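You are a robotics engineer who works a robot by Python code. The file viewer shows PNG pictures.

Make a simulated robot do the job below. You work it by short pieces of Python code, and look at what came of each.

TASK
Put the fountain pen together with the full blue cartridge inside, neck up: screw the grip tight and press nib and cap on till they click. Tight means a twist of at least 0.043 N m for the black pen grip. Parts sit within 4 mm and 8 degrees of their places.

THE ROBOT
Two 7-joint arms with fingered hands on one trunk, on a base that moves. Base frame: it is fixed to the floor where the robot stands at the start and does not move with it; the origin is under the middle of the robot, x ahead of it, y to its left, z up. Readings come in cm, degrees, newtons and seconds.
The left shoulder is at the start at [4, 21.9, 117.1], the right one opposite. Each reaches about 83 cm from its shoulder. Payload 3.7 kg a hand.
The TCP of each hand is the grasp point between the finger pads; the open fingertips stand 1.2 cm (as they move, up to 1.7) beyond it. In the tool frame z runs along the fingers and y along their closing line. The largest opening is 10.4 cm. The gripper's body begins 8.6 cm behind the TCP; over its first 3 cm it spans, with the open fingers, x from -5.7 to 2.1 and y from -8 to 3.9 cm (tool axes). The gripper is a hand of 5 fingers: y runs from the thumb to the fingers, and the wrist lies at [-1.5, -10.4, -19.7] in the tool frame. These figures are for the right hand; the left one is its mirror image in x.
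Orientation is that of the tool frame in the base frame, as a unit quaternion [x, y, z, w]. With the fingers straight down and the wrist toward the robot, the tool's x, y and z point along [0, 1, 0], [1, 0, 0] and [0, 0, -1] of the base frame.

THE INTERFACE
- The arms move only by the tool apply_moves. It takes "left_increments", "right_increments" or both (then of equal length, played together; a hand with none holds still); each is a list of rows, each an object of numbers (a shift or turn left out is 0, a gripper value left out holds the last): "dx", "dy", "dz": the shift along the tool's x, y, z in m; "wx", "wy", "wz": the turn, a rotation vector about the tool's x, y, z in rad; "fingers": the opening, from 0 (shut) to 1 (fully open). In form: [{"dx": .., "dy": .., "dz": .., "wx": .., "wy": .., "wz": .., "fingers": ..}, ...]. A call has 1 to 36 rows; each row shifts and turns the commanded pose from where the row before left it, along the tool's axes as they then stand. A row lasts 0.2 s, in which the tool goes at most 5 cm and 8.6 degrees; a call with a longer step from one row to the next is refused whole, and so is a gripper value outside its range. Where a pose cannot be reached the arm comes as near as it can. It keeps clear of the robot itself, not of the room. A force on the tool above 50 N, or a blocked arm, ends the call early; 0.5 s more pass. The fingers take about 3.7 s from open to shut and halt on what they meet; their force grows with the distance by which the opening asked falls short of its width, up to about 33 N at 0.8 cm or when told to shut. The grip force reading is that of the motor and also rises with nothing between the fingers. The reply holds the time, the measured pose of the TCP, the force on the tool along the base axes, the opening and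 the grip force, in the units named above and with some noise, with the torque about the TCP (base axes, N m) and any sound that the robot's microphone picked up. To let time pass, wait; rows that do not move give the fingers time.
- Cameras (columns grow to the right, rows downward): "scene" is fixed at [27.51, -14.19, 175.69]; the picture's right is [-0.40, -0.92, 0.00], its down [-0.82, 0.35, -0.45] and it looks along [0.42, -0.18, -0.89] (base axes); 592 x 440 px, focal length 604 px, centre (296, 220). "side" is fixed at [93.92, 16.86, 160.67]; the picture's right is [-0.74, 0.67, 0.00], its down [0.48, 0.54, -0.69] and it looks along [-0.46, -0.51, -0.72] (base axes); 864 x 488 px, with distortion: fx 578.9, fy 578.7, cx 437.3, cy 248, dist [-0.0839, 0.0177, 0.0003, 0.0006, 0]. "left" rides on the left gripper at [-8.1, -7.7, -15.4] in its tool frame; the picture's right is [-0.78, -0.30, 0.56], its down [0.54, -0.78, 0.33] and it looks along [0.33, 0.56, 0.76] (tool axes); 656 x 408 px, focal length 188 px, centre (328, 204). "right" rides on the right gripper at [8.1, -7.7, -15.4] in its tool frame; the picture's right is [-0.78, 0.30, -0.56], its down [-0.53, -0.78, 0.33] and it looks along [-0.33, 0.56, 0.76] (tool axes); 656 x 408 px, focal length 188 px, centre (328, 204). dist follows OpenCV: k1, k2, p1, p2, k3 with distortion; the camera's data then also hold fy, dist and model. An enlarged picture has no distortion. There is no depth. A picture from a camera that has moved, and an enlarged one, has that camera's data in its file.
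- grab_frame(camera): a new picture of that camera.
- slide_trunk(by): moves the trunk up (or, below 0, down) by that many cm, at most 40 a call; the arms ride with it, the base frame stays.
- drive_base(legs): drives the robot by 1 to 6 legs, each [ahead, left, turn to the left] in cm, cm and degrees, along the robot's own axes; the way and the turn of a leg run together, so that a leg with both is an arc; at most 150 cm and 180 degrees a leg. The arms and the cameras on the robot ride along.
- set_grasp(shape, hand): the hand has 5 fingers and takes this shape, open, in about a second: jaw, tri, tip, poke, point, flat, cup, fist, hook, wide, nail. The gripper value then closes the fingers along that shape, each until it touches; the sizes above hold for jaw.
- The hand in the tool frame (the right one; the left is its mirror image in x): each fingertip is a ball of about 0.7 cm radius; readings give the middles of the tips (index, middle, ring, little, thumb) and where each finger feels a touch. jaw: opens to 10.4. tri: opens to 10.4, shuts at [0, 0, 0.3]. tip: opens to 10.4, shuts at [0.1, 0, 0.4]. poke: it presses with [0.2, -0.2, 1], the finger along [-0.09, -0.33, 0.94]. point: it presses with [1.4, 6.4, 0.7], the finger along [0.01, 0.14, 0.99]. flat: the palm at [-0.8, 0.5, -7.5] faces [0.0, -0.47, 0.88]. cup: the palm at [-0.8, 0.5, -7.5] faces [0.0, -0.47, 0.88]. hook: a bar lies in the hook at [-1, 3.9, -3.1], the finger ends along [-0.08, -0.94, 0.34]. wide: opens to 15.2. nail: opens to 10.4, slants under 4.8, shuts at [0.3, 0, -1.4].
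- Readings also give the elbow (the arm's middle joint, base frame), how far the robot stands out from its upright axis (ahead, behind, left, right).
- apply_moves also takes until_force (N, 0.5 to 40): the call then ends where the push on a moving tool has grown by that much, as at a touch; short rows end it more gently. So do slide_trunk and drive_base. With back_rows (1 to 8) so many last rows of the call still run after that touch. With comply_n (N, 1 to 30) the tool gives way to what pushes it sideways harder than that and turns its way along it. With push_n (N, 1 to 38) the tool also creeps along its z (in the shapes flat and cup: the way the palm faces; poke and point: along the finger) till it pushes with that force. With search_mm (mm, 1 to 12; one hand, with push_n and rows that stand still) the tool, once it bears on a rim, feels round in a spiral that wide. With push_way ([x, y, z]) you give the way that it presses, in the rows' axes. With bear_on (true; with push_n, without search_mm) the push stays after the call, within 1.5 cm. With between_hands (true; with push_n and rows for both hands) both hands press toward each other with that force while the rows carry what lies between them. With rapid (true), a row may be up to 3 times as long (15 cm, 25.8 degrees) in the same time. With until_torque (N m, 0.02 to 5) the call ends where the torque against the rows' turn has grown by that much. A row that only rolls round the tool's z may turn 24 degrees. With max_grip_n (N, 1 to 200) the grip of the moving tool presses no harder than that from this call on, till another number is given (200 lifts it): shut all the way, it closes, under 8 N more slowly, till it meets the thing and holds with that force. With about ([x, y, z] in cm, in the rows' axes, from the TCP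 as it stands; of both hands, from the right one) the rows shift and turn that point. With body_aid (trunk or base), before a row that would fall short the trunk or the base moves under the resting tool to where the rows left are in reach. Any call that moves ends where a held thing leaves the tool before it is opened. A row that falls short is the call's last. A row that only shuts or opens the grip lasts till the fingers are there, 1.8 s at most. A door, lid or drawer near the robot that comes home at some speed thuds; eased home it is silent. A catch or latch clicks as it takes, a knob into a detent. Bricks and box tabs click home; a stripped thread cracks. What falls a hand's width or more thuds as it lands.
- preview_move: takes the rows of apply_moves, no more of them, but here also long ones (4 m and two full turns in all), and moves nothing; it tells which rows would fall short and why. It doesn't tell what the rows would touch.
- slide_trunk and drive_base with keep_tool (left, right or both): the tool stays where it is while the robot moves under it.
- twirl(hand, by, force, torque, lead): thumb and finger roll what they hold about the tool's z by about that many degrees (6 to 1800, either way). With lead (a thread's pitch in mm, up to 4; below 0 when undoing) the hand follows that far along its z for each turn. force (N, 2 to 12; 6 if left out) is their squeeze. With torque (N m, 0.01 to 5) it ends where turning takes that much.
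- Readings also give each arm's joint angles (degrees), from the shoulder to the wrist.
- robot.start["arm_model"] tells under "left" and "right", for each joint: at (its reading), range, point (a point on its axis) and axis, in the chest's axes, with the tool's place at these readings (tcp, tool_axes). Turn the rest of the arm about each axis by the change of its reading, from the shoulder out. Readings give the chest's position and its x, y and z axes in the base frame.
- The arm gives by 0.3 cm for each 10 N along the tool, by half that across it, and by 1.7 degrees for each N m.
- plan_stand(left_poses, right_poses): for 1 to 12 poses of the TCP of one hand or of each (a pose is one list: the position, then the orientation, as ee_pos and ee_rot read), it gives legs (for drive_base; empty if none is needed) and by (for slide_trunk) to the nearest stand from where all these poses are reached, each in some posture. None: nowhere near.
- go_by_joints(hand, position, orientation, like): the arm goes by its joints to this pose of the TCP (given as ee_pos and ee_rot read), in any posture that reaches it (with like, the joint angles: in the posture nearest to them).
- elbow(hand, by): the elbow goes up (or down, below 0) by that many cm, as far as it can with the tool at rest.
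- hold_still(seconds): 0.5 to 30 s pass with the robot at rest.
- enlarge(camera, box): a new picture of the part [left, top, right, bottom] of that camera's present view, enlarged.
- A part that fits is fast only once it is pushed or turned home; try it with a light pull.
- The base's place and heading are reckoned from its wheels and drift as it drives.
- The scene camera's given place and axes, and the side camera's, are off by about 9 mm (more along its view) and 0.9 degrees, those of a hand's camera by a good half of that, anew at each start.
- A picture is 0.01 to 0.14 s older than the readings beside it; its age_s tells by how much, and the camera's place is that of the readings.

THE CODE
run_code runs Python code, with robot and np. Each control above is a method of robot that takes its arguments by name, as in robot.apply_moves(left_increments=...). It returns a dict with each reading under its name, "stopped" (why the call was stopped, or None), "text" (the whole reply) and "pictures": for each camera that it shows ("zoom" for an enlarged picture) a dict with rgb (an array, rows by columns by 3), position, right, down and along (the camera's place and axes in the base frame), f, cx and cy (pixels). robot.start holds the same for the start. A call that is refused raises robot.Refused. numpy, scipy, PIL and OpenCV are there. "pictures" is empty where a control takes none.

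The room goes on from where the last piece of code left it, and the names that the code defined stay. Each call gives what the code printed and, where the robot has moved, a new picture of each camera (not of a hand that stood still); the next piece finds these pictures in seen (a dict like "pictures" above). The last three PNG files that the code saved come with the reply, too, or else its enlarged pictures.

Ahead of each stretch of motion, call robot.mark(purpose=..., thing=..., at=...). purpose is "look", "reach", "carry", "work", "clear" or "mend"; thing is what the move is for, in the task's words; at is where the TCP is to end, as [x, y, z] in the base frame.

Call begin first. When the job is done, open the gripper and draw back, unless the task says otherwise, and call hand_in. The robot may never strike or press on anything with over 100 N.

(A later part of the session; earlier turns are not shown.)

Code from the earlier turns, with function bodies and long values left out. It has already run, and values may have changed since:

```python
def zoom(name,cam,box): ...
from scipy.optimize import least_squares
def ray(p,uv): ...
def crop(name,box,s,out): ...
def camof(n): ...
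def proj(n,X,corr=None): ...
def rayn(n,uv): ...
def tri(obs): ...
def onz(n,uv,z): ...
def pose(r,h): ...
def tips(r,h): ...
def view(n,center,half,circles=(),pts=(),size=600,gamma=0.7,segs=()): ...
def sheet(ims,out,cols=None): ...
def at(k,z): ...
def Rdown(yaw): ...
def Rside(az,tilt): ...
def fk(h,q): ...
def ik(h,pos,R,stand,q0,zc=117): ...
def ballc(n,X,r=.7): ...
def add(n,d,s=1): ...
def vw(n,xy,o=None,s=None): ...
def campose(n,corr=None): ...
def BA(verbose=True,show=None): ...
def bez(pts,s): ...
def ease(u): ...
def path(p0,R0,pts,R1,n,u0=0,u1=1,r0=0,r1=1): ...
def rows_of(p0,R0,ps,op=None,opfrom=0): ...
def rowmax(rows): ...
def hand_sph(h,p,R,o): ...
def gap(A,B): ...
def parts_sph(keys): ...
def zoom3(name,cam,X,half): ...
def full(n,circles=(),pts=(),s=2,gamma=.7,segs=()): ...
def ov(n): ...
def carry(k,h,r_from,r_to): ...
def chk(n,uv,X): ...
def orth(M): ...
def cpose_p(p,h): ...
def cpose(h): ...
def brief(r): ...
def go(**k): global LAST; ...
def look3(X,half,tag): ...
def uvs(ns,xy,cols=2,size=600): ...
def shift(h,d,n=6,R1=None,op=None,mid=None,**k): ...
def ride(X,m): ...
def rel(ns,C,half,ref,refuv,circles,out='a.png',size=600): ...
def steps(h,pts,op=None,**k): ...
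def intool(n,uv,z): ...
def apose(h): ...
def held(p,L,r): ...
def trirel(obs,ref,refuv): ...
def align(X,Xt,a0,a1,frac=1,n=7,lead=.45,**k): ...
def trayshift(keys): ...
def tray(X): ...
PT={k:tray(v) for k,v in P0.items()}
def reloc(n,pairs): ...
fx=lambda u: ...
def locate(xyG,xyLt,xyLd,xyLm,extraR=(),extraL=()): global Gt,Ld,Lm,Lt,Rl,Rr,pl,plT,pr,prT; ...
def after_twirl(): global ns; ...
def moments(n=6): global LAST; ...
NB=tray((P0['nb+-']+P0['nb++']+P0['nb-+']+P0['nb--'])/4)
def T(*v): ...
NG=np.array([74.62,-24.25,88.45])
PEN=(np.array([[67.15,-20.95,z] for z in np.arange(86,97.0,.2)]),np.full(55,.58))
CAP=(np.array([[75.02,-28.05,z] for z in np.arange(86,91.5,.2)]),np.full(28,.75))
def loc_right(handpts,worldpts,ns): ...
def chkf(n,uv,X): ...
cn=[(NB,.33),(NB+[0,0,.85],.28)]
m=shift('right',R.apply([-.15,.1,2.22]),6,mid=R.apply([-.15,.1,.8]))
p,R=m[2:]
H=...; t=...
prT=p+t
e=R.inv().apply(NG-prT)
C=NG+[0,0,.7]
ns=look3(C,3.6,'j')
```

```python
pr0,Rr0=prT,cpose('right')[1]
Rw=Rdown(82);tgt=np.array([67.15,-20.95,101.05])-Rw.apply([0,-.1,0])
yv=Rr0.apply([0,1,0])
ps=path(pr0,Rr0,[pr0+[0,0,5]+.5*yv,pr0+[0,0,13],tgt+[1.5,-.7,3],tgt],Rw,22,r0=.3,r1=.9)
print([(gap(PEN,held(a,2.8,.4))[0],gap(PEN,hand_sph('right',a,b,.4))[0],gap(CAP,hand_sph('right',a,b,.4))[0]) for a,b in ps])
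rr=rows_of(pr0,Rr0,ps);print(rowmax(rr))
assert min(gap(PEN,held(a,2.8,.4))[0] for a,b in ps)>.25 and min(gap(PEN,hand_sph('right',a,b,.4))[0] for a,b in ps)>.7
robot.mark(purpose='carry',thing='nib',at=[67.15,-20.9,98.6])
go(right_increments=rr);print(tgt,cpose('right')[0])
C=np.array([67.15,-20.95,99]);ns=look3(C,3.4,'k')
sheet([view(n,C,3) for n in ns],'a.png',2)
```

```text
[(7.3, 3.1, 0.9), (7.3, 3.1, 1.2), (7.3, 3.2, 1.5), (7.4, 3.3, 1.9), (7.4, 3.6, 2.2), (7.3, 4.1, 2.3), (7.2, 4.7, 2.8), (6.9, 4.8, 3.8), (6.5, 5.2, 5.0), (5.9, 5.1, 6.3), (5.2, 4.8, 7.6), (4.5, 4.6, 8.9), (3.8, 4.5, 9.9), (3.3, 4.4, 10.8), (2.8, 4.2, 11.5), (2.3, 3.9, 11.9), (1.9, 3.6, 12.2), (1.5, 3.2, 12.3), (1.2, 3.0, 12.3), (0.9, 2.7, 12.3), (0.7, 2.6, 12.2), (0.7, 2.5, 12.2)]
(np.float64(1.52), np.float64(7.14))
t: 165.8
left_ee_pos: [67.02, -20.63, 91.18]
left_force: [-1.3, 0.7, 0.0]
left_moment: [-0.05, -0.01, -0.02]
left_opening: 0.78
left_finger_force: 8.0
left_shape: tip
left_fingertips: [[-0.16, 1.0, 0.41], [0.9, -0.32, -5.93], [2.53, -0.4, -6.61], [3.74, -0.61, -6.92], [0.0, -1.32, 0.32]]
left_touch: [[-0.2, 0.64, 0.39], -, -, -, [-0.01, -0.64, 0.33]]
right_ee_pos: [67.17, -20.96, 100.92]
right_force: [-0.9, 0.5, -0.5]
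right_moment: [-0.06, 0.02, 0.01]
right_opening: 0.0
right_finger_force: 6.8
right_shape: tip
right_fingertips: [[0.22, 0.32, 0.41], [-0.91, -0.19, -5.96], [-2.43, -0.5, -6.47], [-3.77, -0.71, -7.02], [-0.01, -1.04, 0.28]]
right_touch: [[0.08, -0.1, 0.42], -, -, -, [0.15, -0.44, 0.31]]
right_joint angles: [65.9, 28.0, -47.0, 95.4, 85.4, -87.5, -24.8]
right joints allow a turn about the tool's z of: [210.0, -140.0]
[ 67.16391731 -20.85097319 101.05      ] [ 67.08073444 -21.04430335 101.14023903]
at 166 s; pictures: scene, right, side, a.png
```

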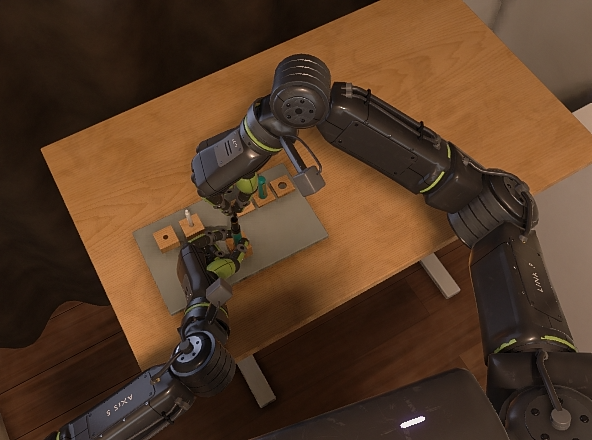

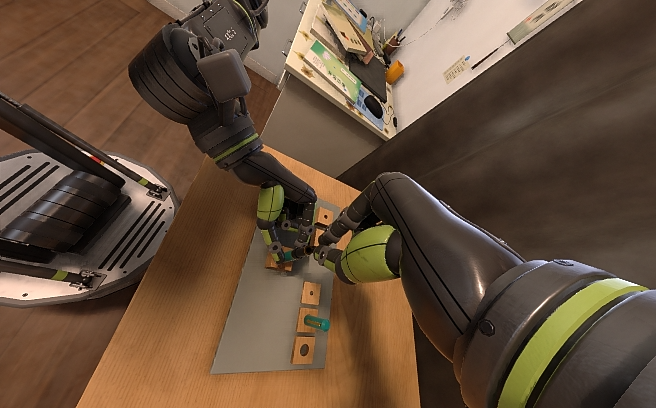

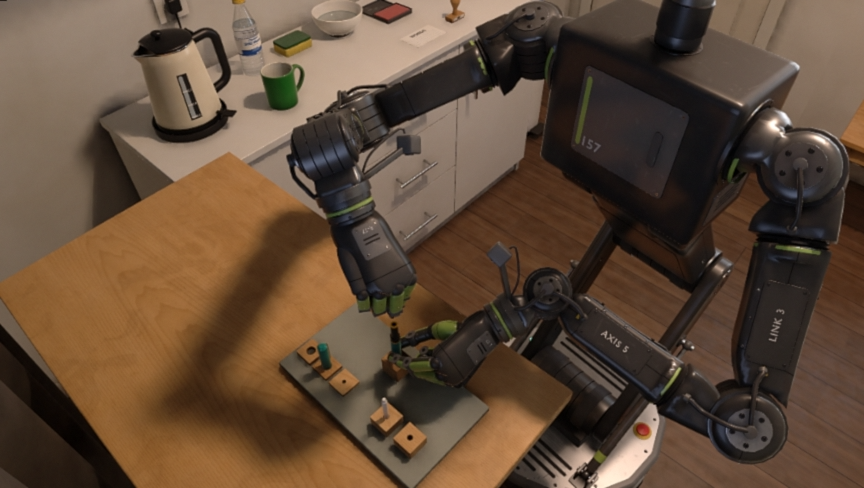

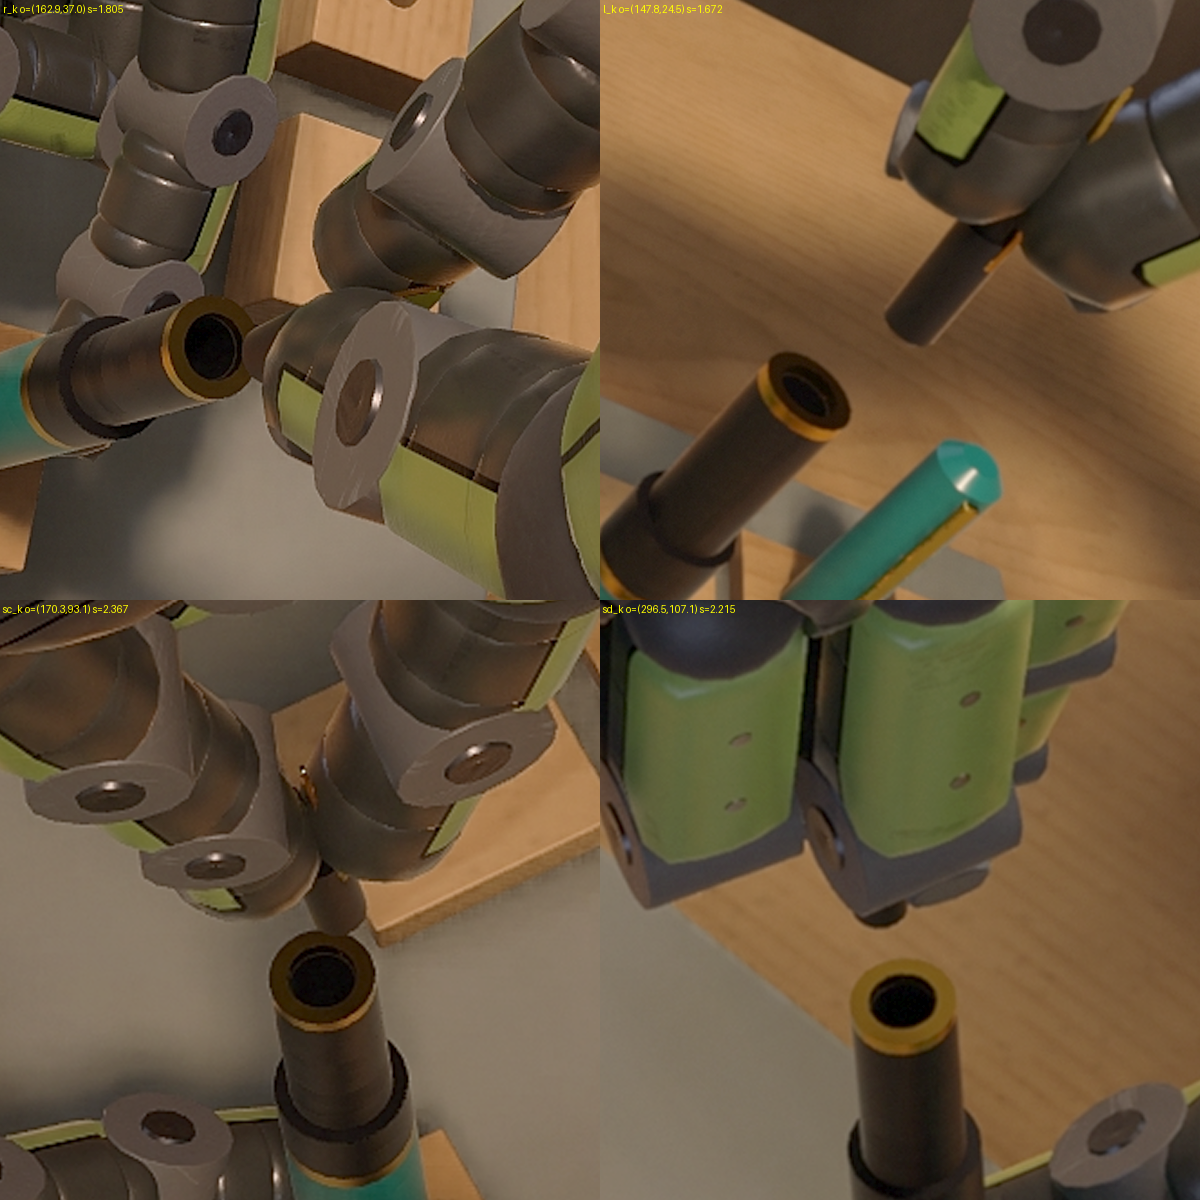

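```python
gu=uvs(ns,[(214,347),(809,390),(322,976),(903,1000)]);Gt,r1=fx(gu);print('Gt',Gt.round(2),r1)
Nb,r2=trirel(uvs(ns,[(266,353),(911,326),(338,909),(880,903)]),Gt,gu);print('Nb',Nb.round(2),r2)
Nt,r3=trirel(uvs(ns,[(443,291),(1127,88),(302,768),None]),Gt,gu);print('Nt',Nt.round(2),r3)
Nc,r4=trirel(uvs(ns,[None,(987,229),(323,851),None]),Gt,gu);print('Nc',Nc.round(2),r4)
Fl,r5=trirel(uvs(ns,[(111,378),(686,518),(341,1084),(914,1157)]),Gt,gu);print('flange',Fl.round(2),r5,(Gt-Fl)/(Gt-Fl)[2])
axb=Gt-tray(at('barrel_top',86.1));axb/=np.linalg.norm(axb)
p,R=cpose('right');Nt2=Nt+R.apply([0,.14,0]);ax=(Nt2-Nb)/np.linalg.norm(Nt2-Nb);print(ax,axb,np.linalg.norm(Nt-Nb),Nb-Gt)
rel(ns,Gt+[0,0,1.3],2,Gt,gu,[(Gt,.53,axb),(Nb,.275,ax),(Nb+1.4*ax,.275,ax)])
```

```text
Gt [ 67.17 -21.02  97.25] [0.01, 0.01]
Nb [ 67.13 -21.32  98.58] [0.02, 0.03, 0.01, 0.02]
Nt [ 67.05 -21.23 101.79] [0.02, 0.02, 0.02]
Nc [ 67.1  -21.24  99.94] [0.04, 0.04]
flange [ 67.25 -20.98  94.64] [0.03, 0.05, 0.01, 0.04] [-0.029448   -0.01244902  1.        ]
[-0.01880576  0.07065914  0.99732323] [-0.01382951 -0.00964365  0.99985786] 3.205978311560769 [-0.04621841 -0.2999702   1.33242604]
at 166 s; pictures: a.png
```

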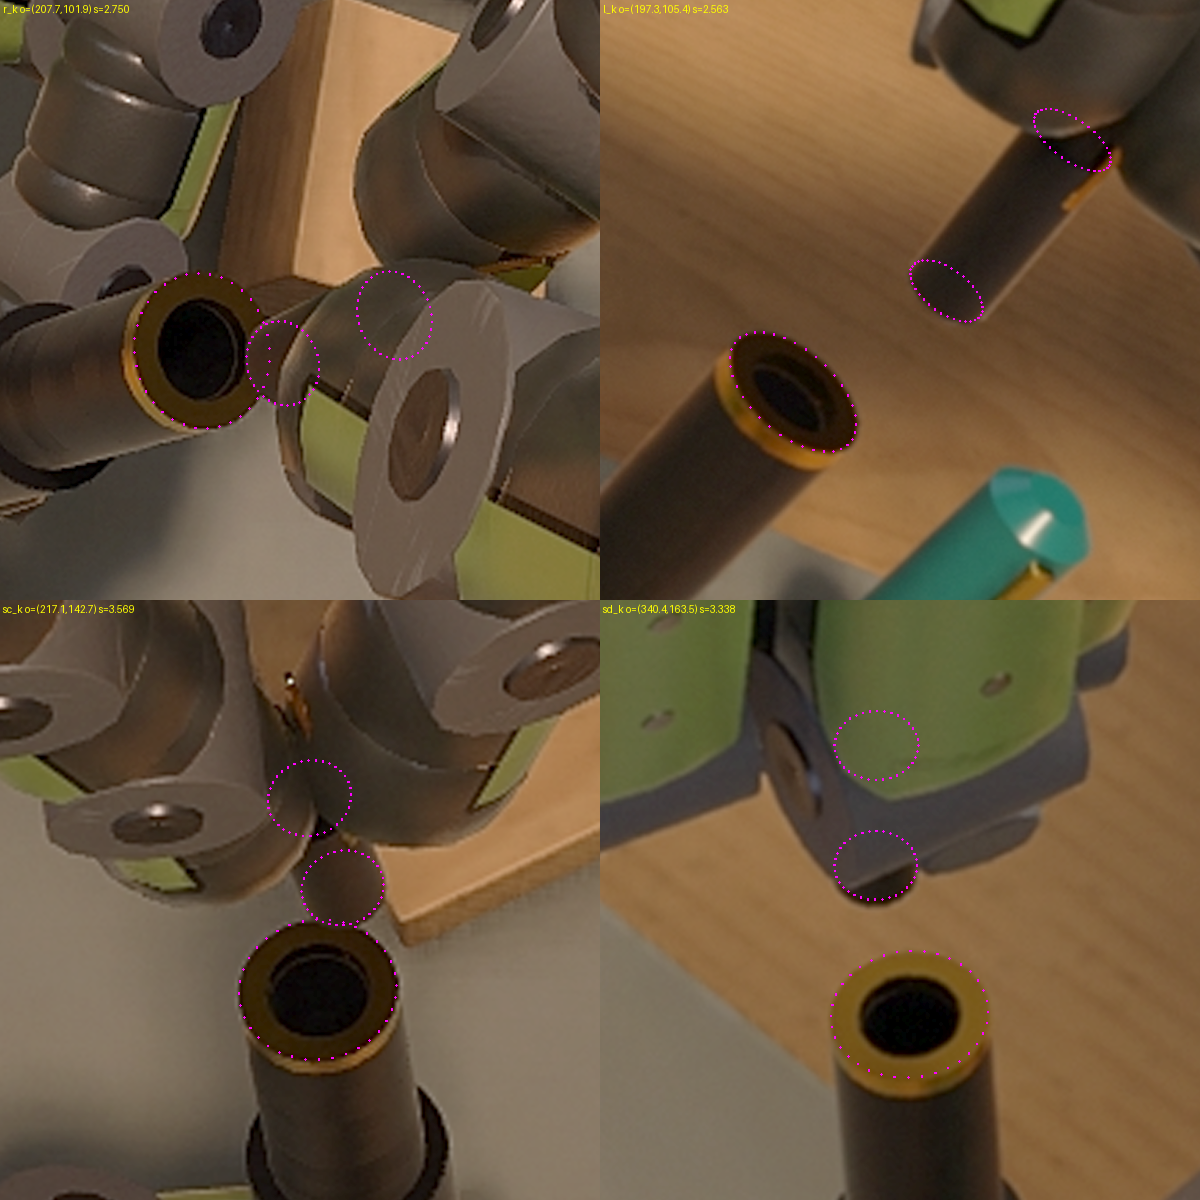

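```python
axb=np.array([-.018,-.01,1]);ax=np.array([-.02,.064,1]);Nb=Nb+[.015,.01,-.03]
m=align(Nb,Gt+.25*axb,ax,axb,frac=1,lead=.3)
Nb2=ride(Nb,m);ax=(m[3]*m[1].inv()).apply(ax);print(Nb2-Gt,ax)
C=Gt+[0,0,.6];ns=look3(C,2,'k')
sheet([view(n,C,1.6,gamma=.6) for n in ns],'a.png',2)
```

```text
t: 167.6
left_ee_pos: [67.03, -20.64, 91.17]
left_force: [0.3, 0.5, -0.3]
left_moment: [-0.02, -0.01, -0.01]
left_opening: 0.82
left_finger_force: 7.8
left_shape: tip
left_fingertips: [[-0.1, 1.08, 0.41], [0.9, -0.32, -5.93], [2.53, -0.4, -6.61], [3.74, -0.61, -6.92], [0.05, -1.15, 0.23]]
left_touch: [[-0.14, 0.57, 0.35], -, -, -, [-0.13, -0.67, 0.28]]
right_ee_pos: [67.2, -20.82, 99.96]
right_force: [-0.4, 1.4, -0.3]
right_moment: [0.03, 0.01, -0.04]
right_opening: 0.0
right_finger_force: 7.1
right_shape: tip
right_fingertips: [[0.22, 0.32, 0.41], [-0.91, -0.19, -5.96], [-2.43, -0.5, -6.47], [-3.77, -0.71, -7.02], [-0.01, -1.04, 0.28]]
right_touch: [[0.1, -0.09, 0.45], -, -, -, [0.13, -0.48, 0.4]]
right_joint angles: [62.5, 29.2, -45.3, 95.9, 86.3, -84.4, -27.0]
right joints allow a turn about the tool's z of: [210.0, -140.0]
asked [ 0.03  0.1  -1.04] went [ 0.04  0.15 -1.11] now [ 67.12 -20.89 100.03] turned [3.74 0.04 0.04]
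[0.01024228 0.03323318 0.18194385] [-0.01926428 -0.00131127  1.00205946]
at 168 s; pictures: scene, right, side, a.png
```

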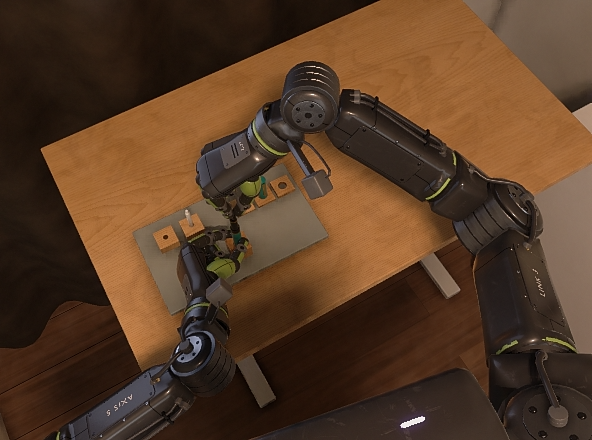

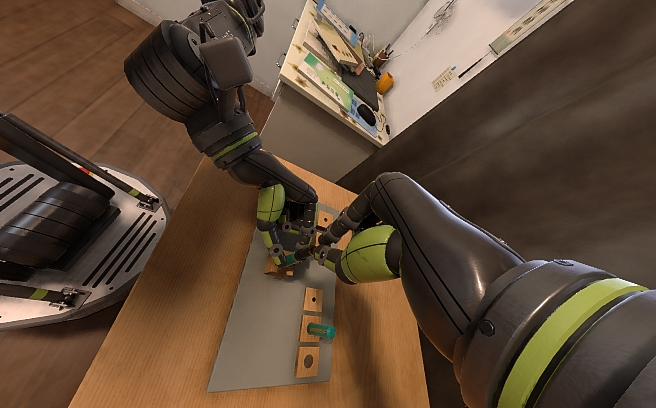

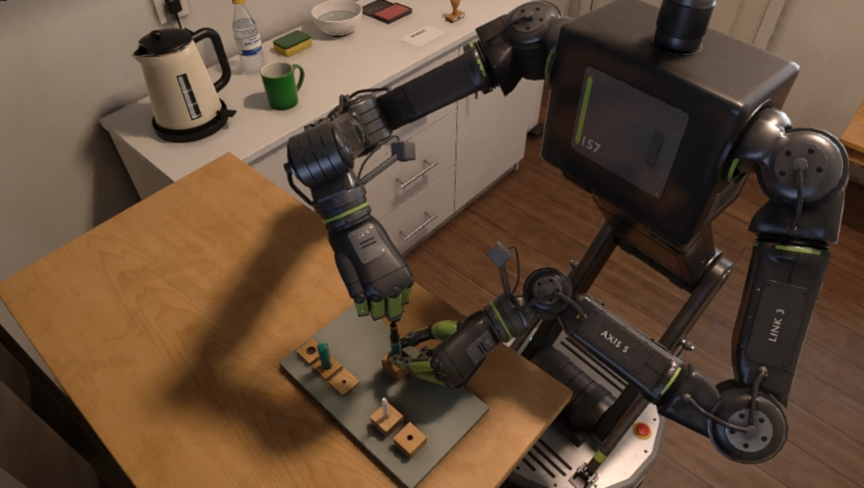

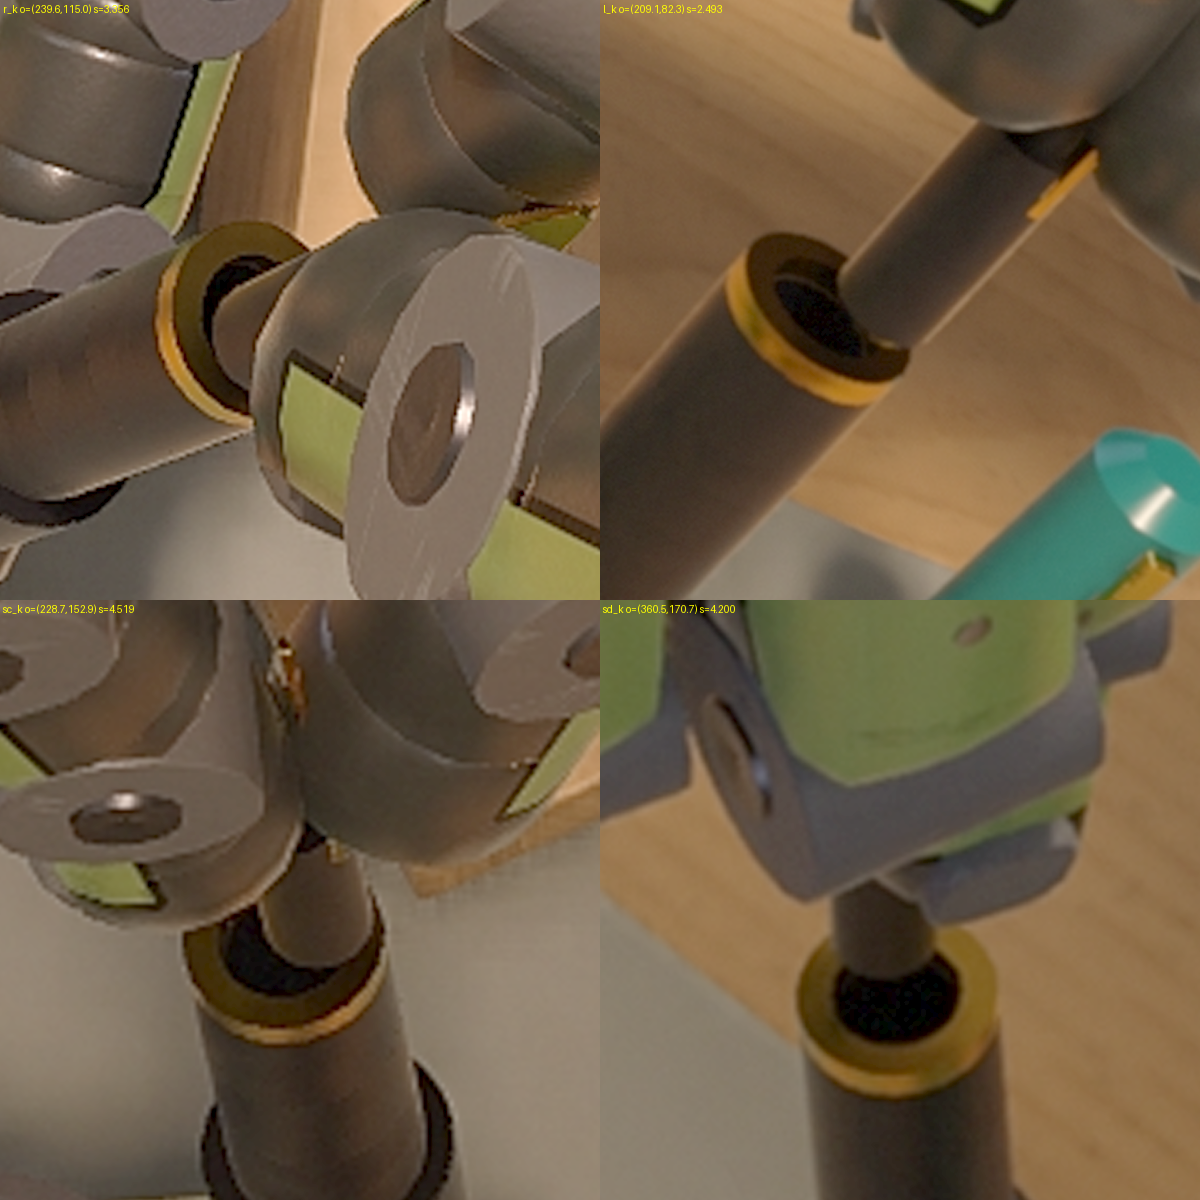

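```python
gu=uvs(ns,[(256,319),(828,306),(284,936),(897,993)]);Gt,r1=fx(gu);print('Gt',Gt.round(2),r1)
Nb,r2=trirel(uvs(ns,[(258,338),(884,306),(319,920),(884,935)]),Gt,gu);print('Nb',Nb.round(2),r2,(Nb-Gt).round(3))
rel(ns,C,1.4,Gt,gu,[(Gt,.53,axb),(Nb,.275,ax),(Nb+1.33*ax,.275,ax)])
```

```text
Gt [ 67.32 -20.92  97.25] [0.0, 0.0]
Nb [ 67.22 -21.11  97.48] [0.01, 0.01, 0.01, 0.01] [-0.096 -0.194  0.239]
at 168 s; pictures: a.png
```

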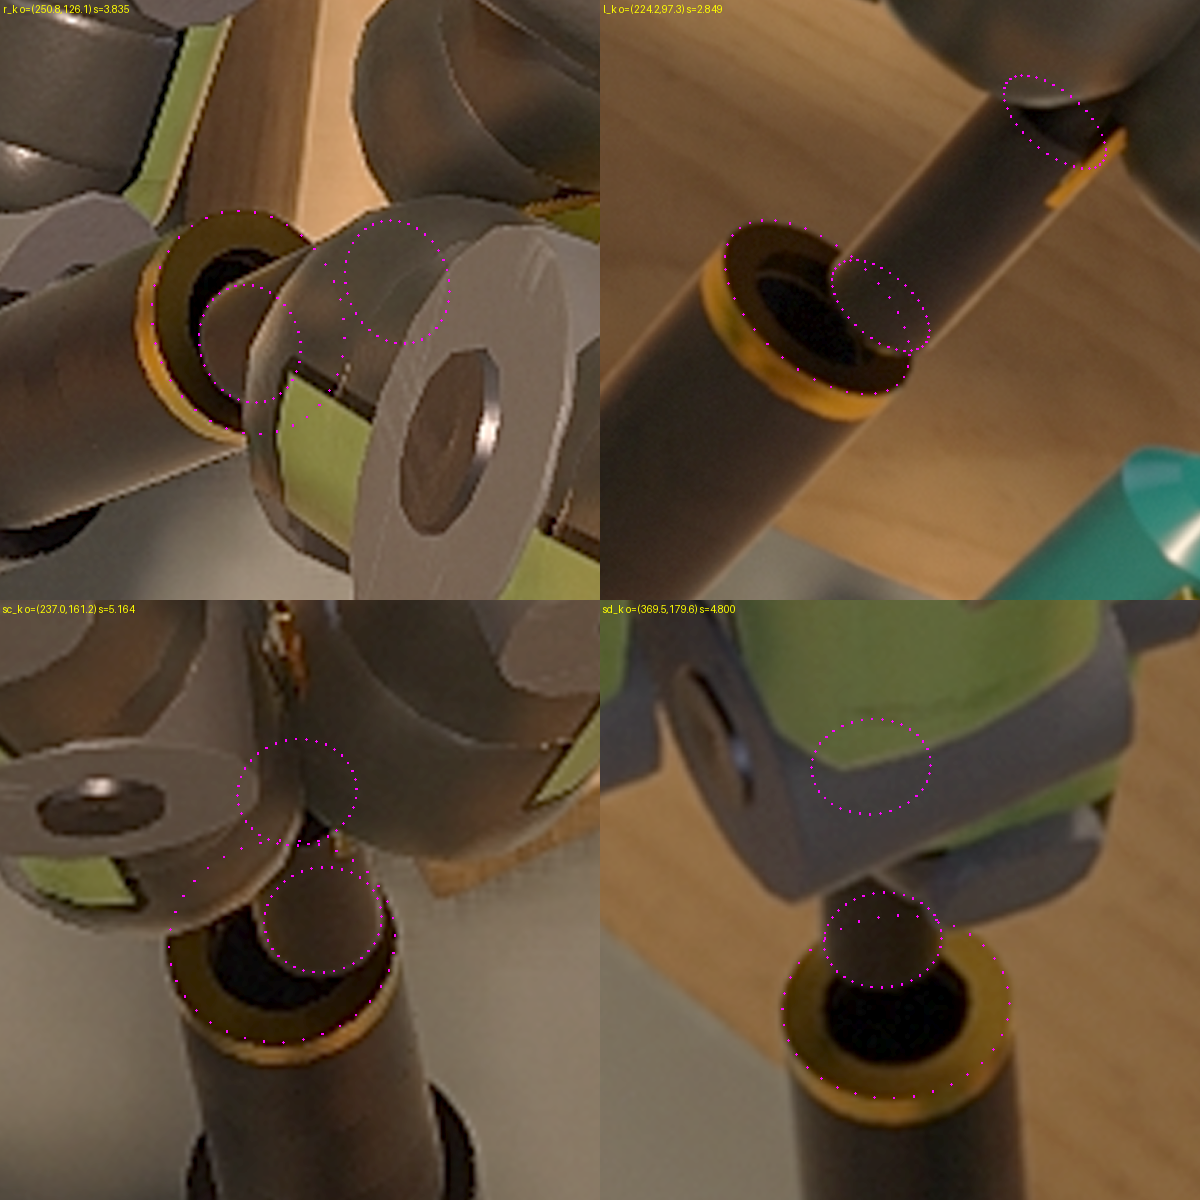

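```python
m=shift('right',[.1,.19,-.06],3)
C=Gt+[0,0,.6];ns=look3(C,2,'k')
sheet([view(n,C,1.6,gamma=.6,pts=[Gt]) for n in ns],'a.png',2)
```

```text
t: 168.3
left_ee_pos: [67.03, -20.64, 91.17]
left_force: [0.1, -0.2, 0.4]
left_moment: [-0.01, 0.0, -0.04]
left_opening: 0.82
left_finger_force: 8.1
left_shape: tip
left_fingertips: [[-0.1, 1.08, 0.41], [0.9, -0.32, -5.93], [2.53, -0.4, -6.61], [3.74, -0.61, -6.92], [0.05, -1.15, 0.23]]
left_touch: [[-0.09, 0.57, 0.48], -, -, -, [-0.12, -0.69, 0.34]]
right_ee_pos: [67.33, -20.73, 100.03]
right_force: [-0.4, -0.4, 0.0]
right_moment: [0.01, 0.03, -0.01]
right_opening: 0.0
right_finger_force: 6.9
right_shape: tip
right_fingertips: [[0.22, 0.32, 0.41], [-0.91, -0.19, -5.96], [-2.43, -0.5, -6.47], [-3.77, -0.71, -7.02], [-0.01, -1.04, 0.28]]
right_touch: [[0.08, -0.1, 0.47], -, -, -, [0.08, -0.4, 0.43]]
right_joint angles: [62.6, 29.0, -45.4, 95.7, 86.2, -84.3, -27.0]
right joints allow a turn about the tool's z of: [210.0, -140.0]
asked [ 0.1   0.19 -0.06] went [ 0.16  0.12 -0.01] now [ 67.28 -20.77 100.02] turned [-0.04 -0.01 -0.2 ]
at 168 s; pictures: scene, side, a.png
```

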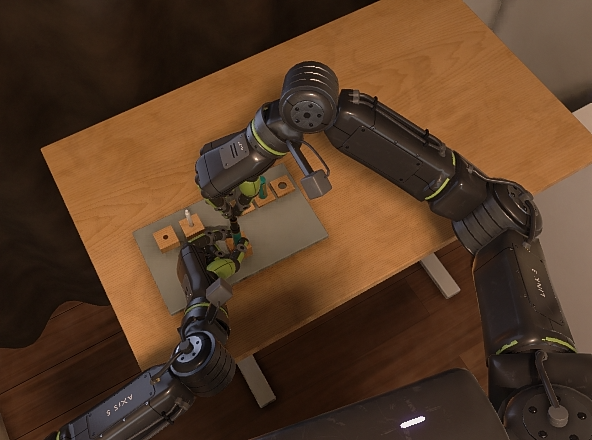

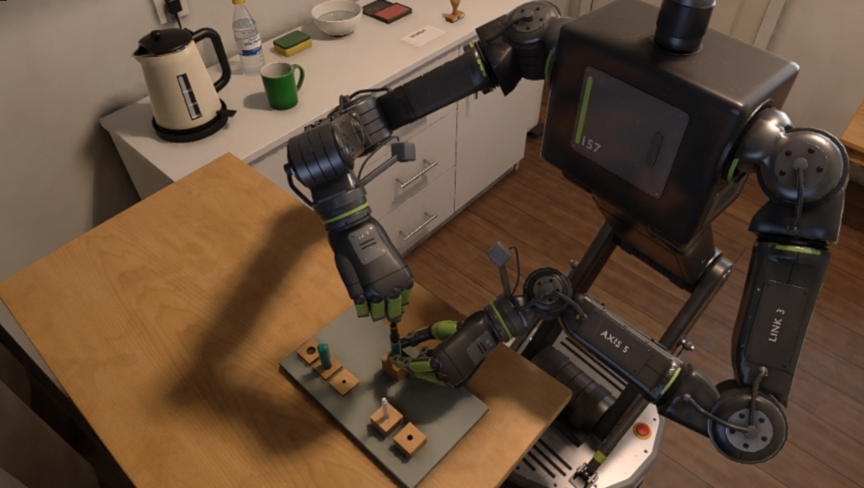

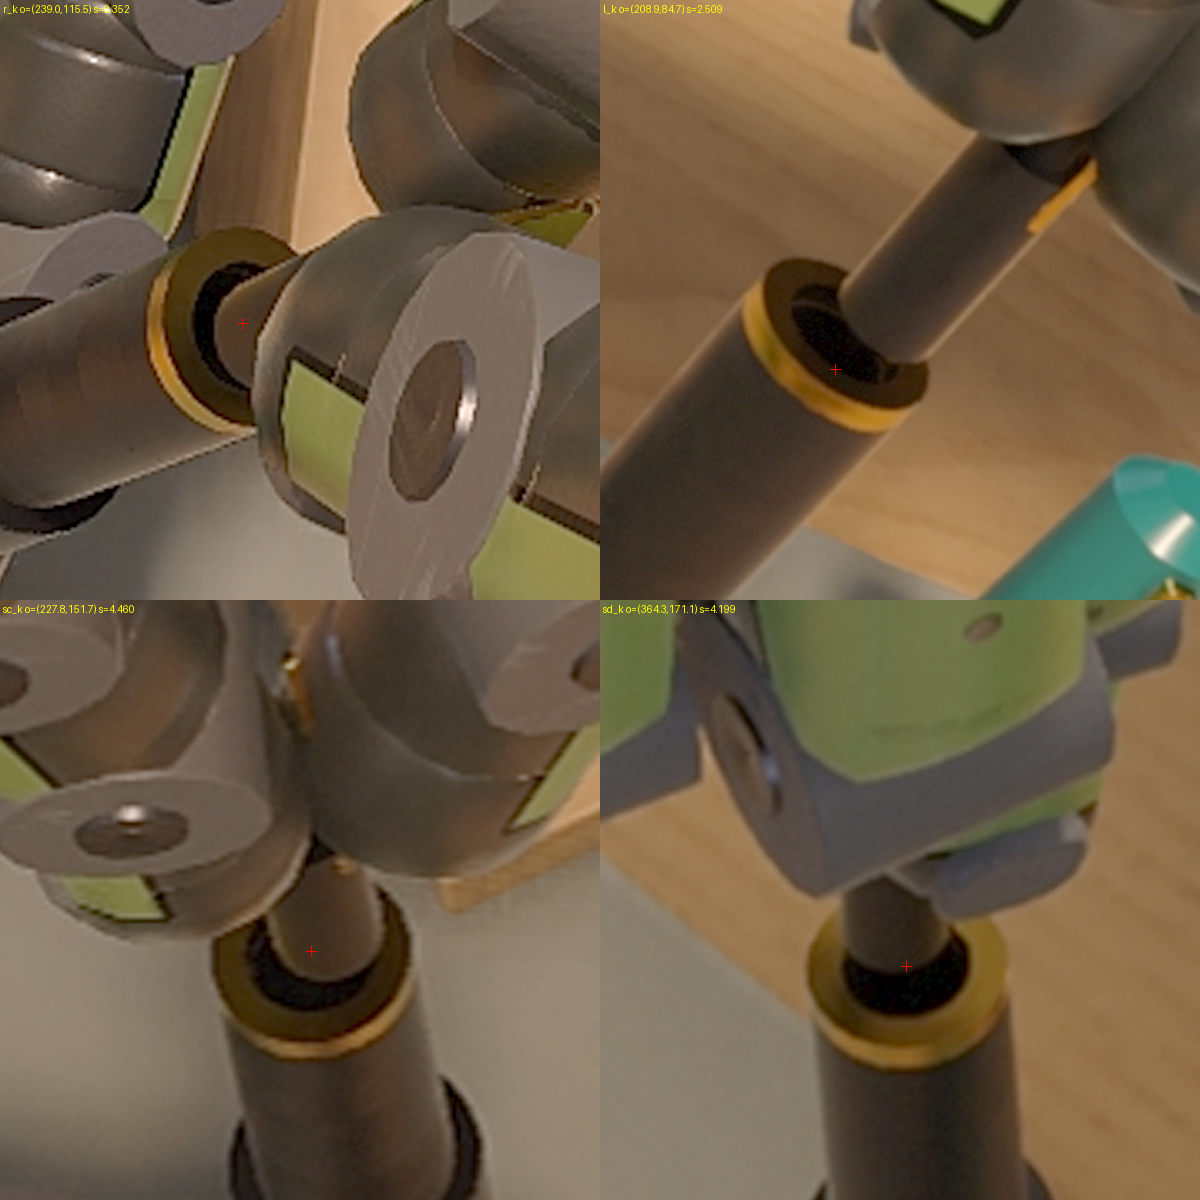

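```python
gu=uvs(ns,[(246,326),(846,333),(312,952),(907,966)])
Nb,r2=trirel(uvs(ns,[(260,334),(884,319),(327,933),(895,929)]),Gt,gu);e=Nb-Gt;print('Nb',Nb.round(2),r2,e.round(3))
assert np.linalg.norm(e[:2])<.16
cx,cy=-e[0],-e[1]
pts=[[.6*cx,.6*cy,0],[cx,cy,-.01],[cx,cy,-.05]]+[[cx+.008*z,cy,-z] for z in np.arange(.12,1.0,.08)]
m=steps('right',pts,until_force=2.2)
C=Gt+[0,0,.6];ns=look3(C,2.4,'k')
sheet([view(n,C,2,gamma=.6,pts=[Gt]) for n in ns],'a.png',2)
```

```text
Nb [ 67.3  -21.02  97.46] [0.01, 0.0, 0.01, 0.01] [-0.021 -0.1    0.213]
t: 171.3
left_ee_pos: [67.02, -20.63, 91.17]
left_force: [0.1, -0.4, 0.5]
left_moment: [0.01, -0.02, 0.01]
left_opening: 0.82
left_finger_force: 8.2
left_shape: tip
left_fingertips: [[-0.1, 1.08, 0.41], [0.9, -0.32, -5.93], [2.53, -0.4, -6.61], [3.74, -0.61, -6.92], [0.05, -1.15, 0.23]]
left_touch: [[-0.12, 0.59, 0.41], -, -, -, [-0.12, -0.75, 0.31]]
right_ee_pos: [67.27, -20.63, 99.06]
right_force: [-0.1, -0.4, 0.0]
right_moment: [0.02, 0.03, -0.01]
right_opening: 0.0
right_finger_force: 7.1
right_shape: tip
right_fingertips: [[0.17, 0.44, 0.49], [-0.91, -0.19, -5.96], [-2.43, -0.5, -6.47], [-3.77, -0.71, -7.02], [0.08, -1.04, 0.38]]
right_touch: [[0.07, -0.12, 0.39], -, -, -, [0.08, -0.44, 0.44]]
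right_joint angles: [61.6, 28.9, -45.8, 95.7, 85.5, -83.5, -27.5]
right joints allow a turn about the tool's z of: [190.0, -140.0]
stopped: None went [-0.09  0.03 -0.85] now [ 67.19 -20.75  99.17]
at 171 s; pictures: scene, right, side, a.png
```

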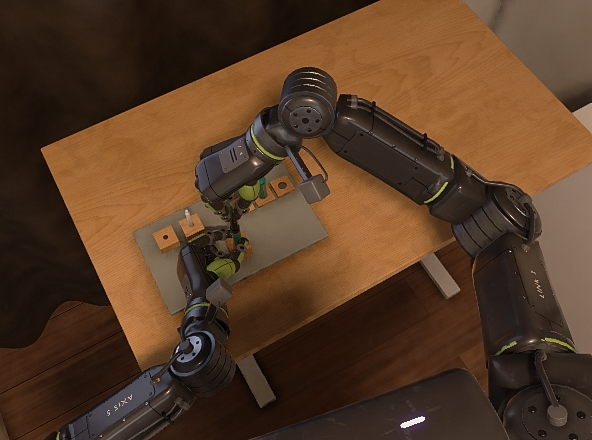

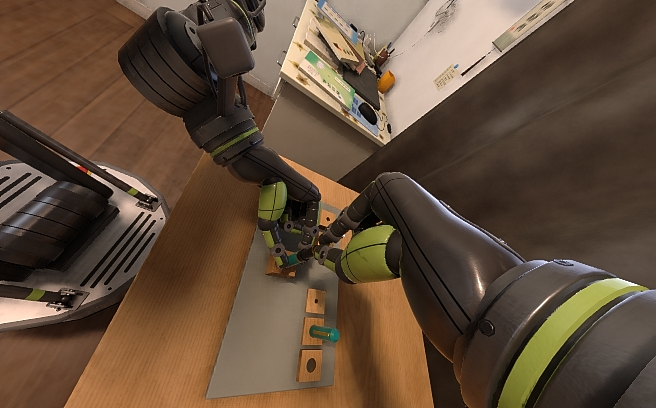

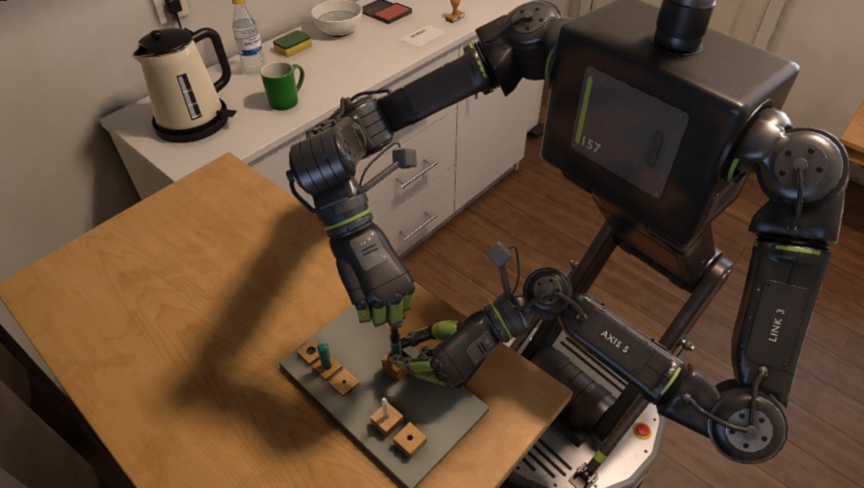

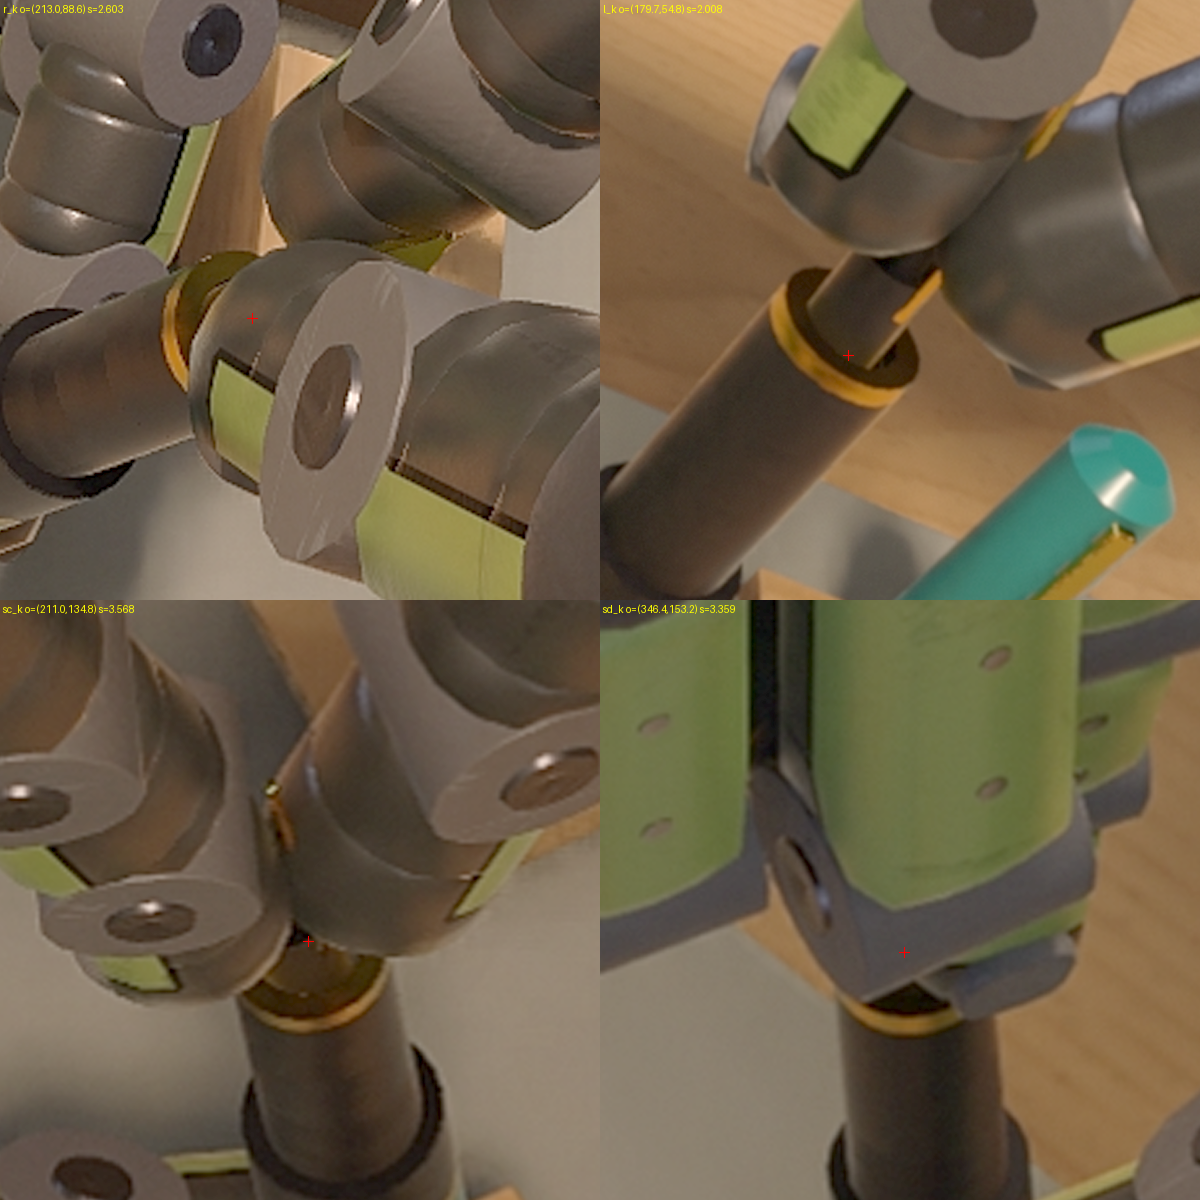

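```python
robot.mark(purpose='work',thing='nib',at=[67.27,-20.65,98.4])
pts=[[0,-.02*min(1,z/.2),-z] for z in np.arange(.07,.78,.07)]
m=steps('right',pts,until_force=9,max_grip_n=9)
C=Gt+[0,0,.6];ns=look3(C,2.4,'k')
sheet([view(n,C,2,gamma=.6,pts=[Gt]) for n in ns],'a.png',2)
```

```text
t: 174.1
left_ee_pos: [67.0, -20.6, 91.19]
left_force: [-0.6, 1.4, -0.1]
left_moment: [-0.03, 0.0, 0.02]
left_opening: 0.82
left_finger_force: 8.6
left_shape: tip
left_fingertips: [[-0.1, 1.08, 0.41], [0.9, -0.32, -5.93], [2.53, -0.4, -6.61], [3.74, -0.61, -6.92], [0.05, -1.15, 0.23]]
left_touch: [[-0.1, 0.58, 0.37], -, -, -, [0.03, -0.73, 0.3]]
right_ee_pos: [67.12, -20.55, 98.83]
right_force: [0.2, -1.0, 2.6]
right_moment: [-0.03, -0.02, -0.01]
right_opening: 0.0
right_finger_force: 9.3
right_shape: tip
right_fingertips: [[0.17, 0.44, 0.49], [-0.91, -0.19, -5.96], [-2.43, -0.5, -6.47], [-3.77, -0.71, -7.02], [0.08, -0.86, 0.36]]
right_touch: [[0.08, -0.12, 0.35], -, -, -, [0.15, -0.42, 0.33]]
right_joint angles: [61.0, 29.0, -45.6, 95.7, 85.7, -83.2, -27.7]
right joints allow a turn about the tool's z of: [190.0, -140.0]
heard: snap
stopped in row 11 (right hand): the force on the tool changed by as much as was asked; the commanded pose now lies on the row's line, as far along as the tool got
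stopped: stopped in row 11 (right hand): the force on the tool changed by as much as was asked; the commanded pose now lies on the row's line, as far along as the tool got went [-0.16  0.06 -0.2 ] now [ 67.03 -20.69  98.97]
at 174 s; pictures: scene, side, a.png
```

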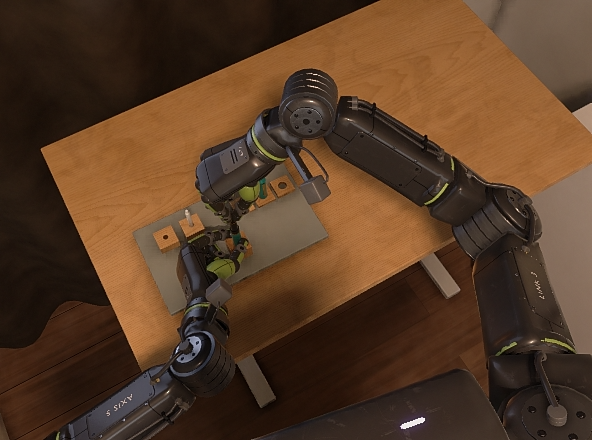

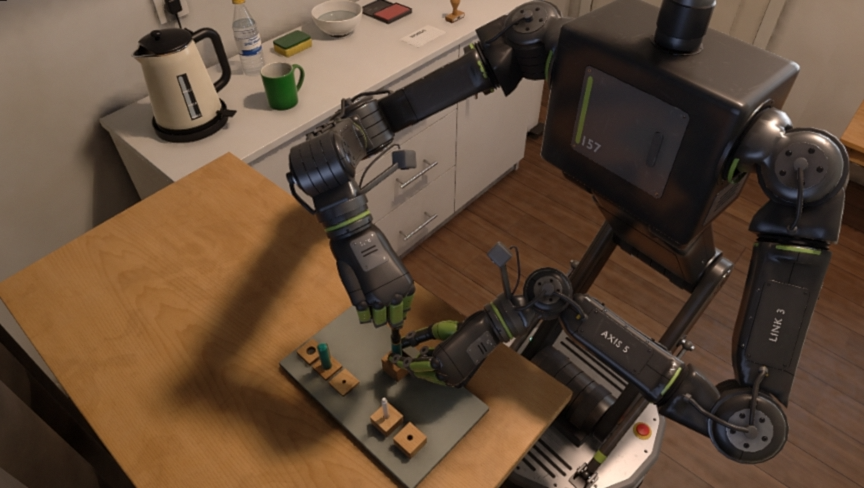

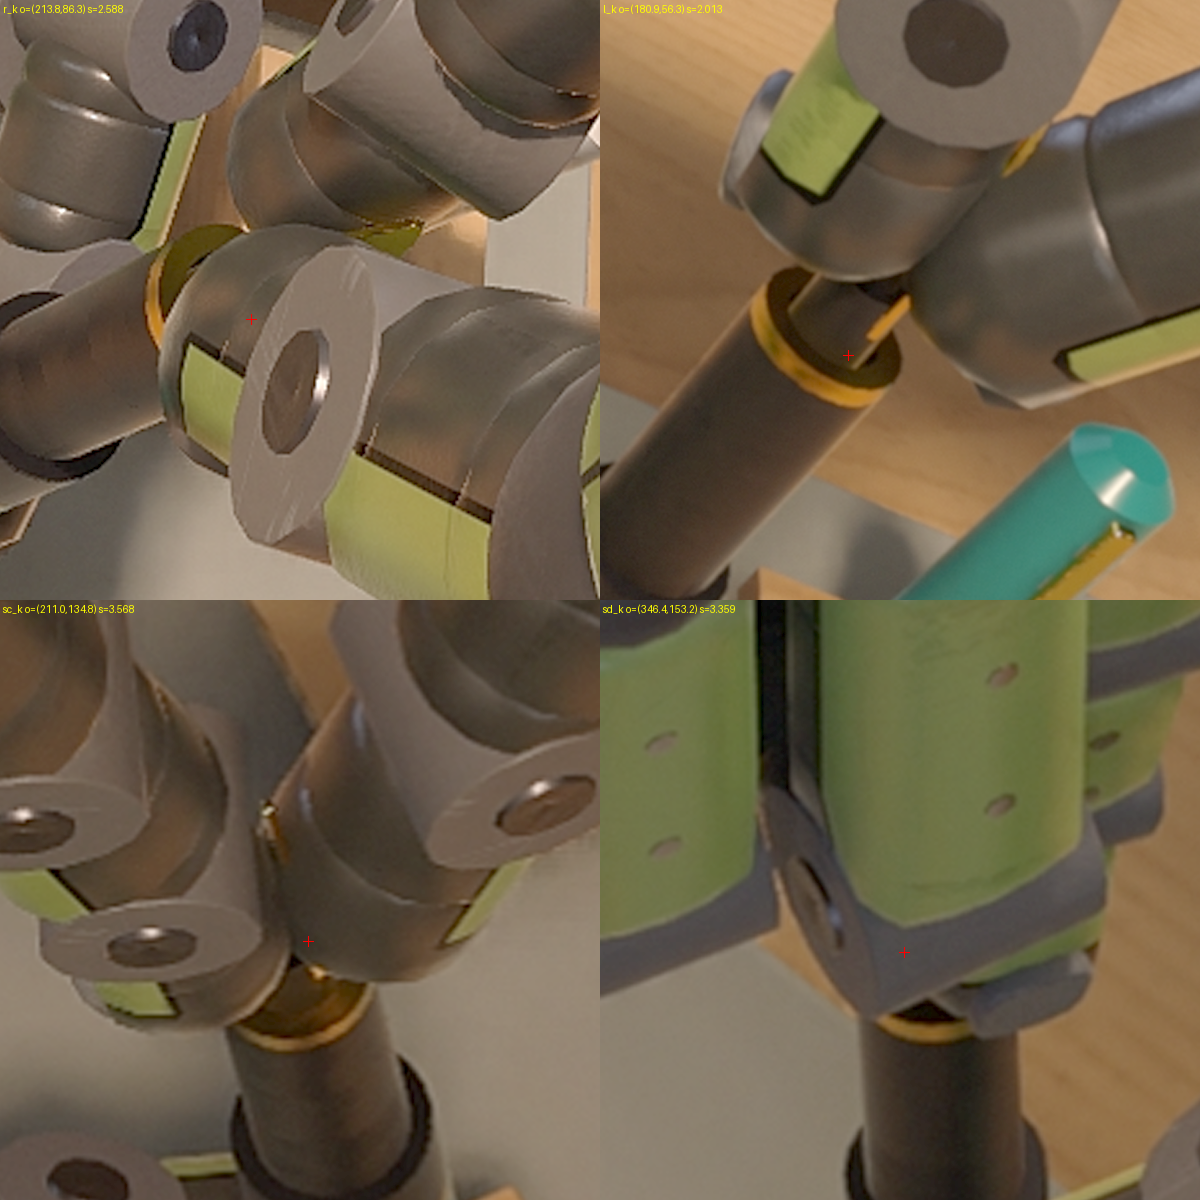

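```python
pts=[[0,0,z] for z in (.06,.12,.18,.24,.28,.28,.28,.28)]
m=steps('right',pts,until_force=4.5)
C=Gt+[0,0,.6];ns=look3(C,2.4,'k')
sheet([view(n,C,2,gamma=.6,pts=[Gt]) for n in ns[1:3]],'a.png',2)
```

```text
t: 175.8
left_ee_pos: [67.02, -20.61, 91.2]
left_force: [0.2, 0.7, 0.8]
left_mean force: [-0.35, 0.72, 0.63]
left_moment: [0.0, 0.0, 0.02]
left_opening: 0.82
left_finger_force: 7.7
left_shape: tip
left_fingertips: [[-0.1, 1.08, 0.41], [0.9, -0.32, -5.93], [2.53, -0.4, -6.61], [3.74, -0.61, -6.92], [0.05, -1.15, 0.23]]
left_touch: [[-0.12, 0.69, 0.4], -, -, -, [0.01, -0.64, 0.3]]
right_ee_pos: [67.21, -20.38, 98.95]
right_force: [0.1, 0.3, -1.1]
right_mean force: [-0.48, -0.26, -0.8]
right_moment: [0.04, 0.0, 0.03]
right_opening: 0.0
right_finger_force: 9.2
right_shape: tip
right_fingertips: [[0.17, 0.44, 0.49], [-0.91, -0.19, -5.96], [-2.43, -0.5, -6.47], [-3.77, -0.71, -7.02], [0.03, -0.95, 0.27]]
right_touch: [[0.04, -0.12, 0.44], -, -, -, [0.1, -0.35, 0.45]]
right_joint angles: [61.2, 29.0, -45.5, 95.7, 85.8, -83.3, -27.7]
right joints allow a turn about the tool's z of: [190.0, -140.0]
stopped: None went [0.26 0.09 0.15] now [ 67.29 -20.6   99.13]
at 176 s; pictures: scene, side, a.png
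```

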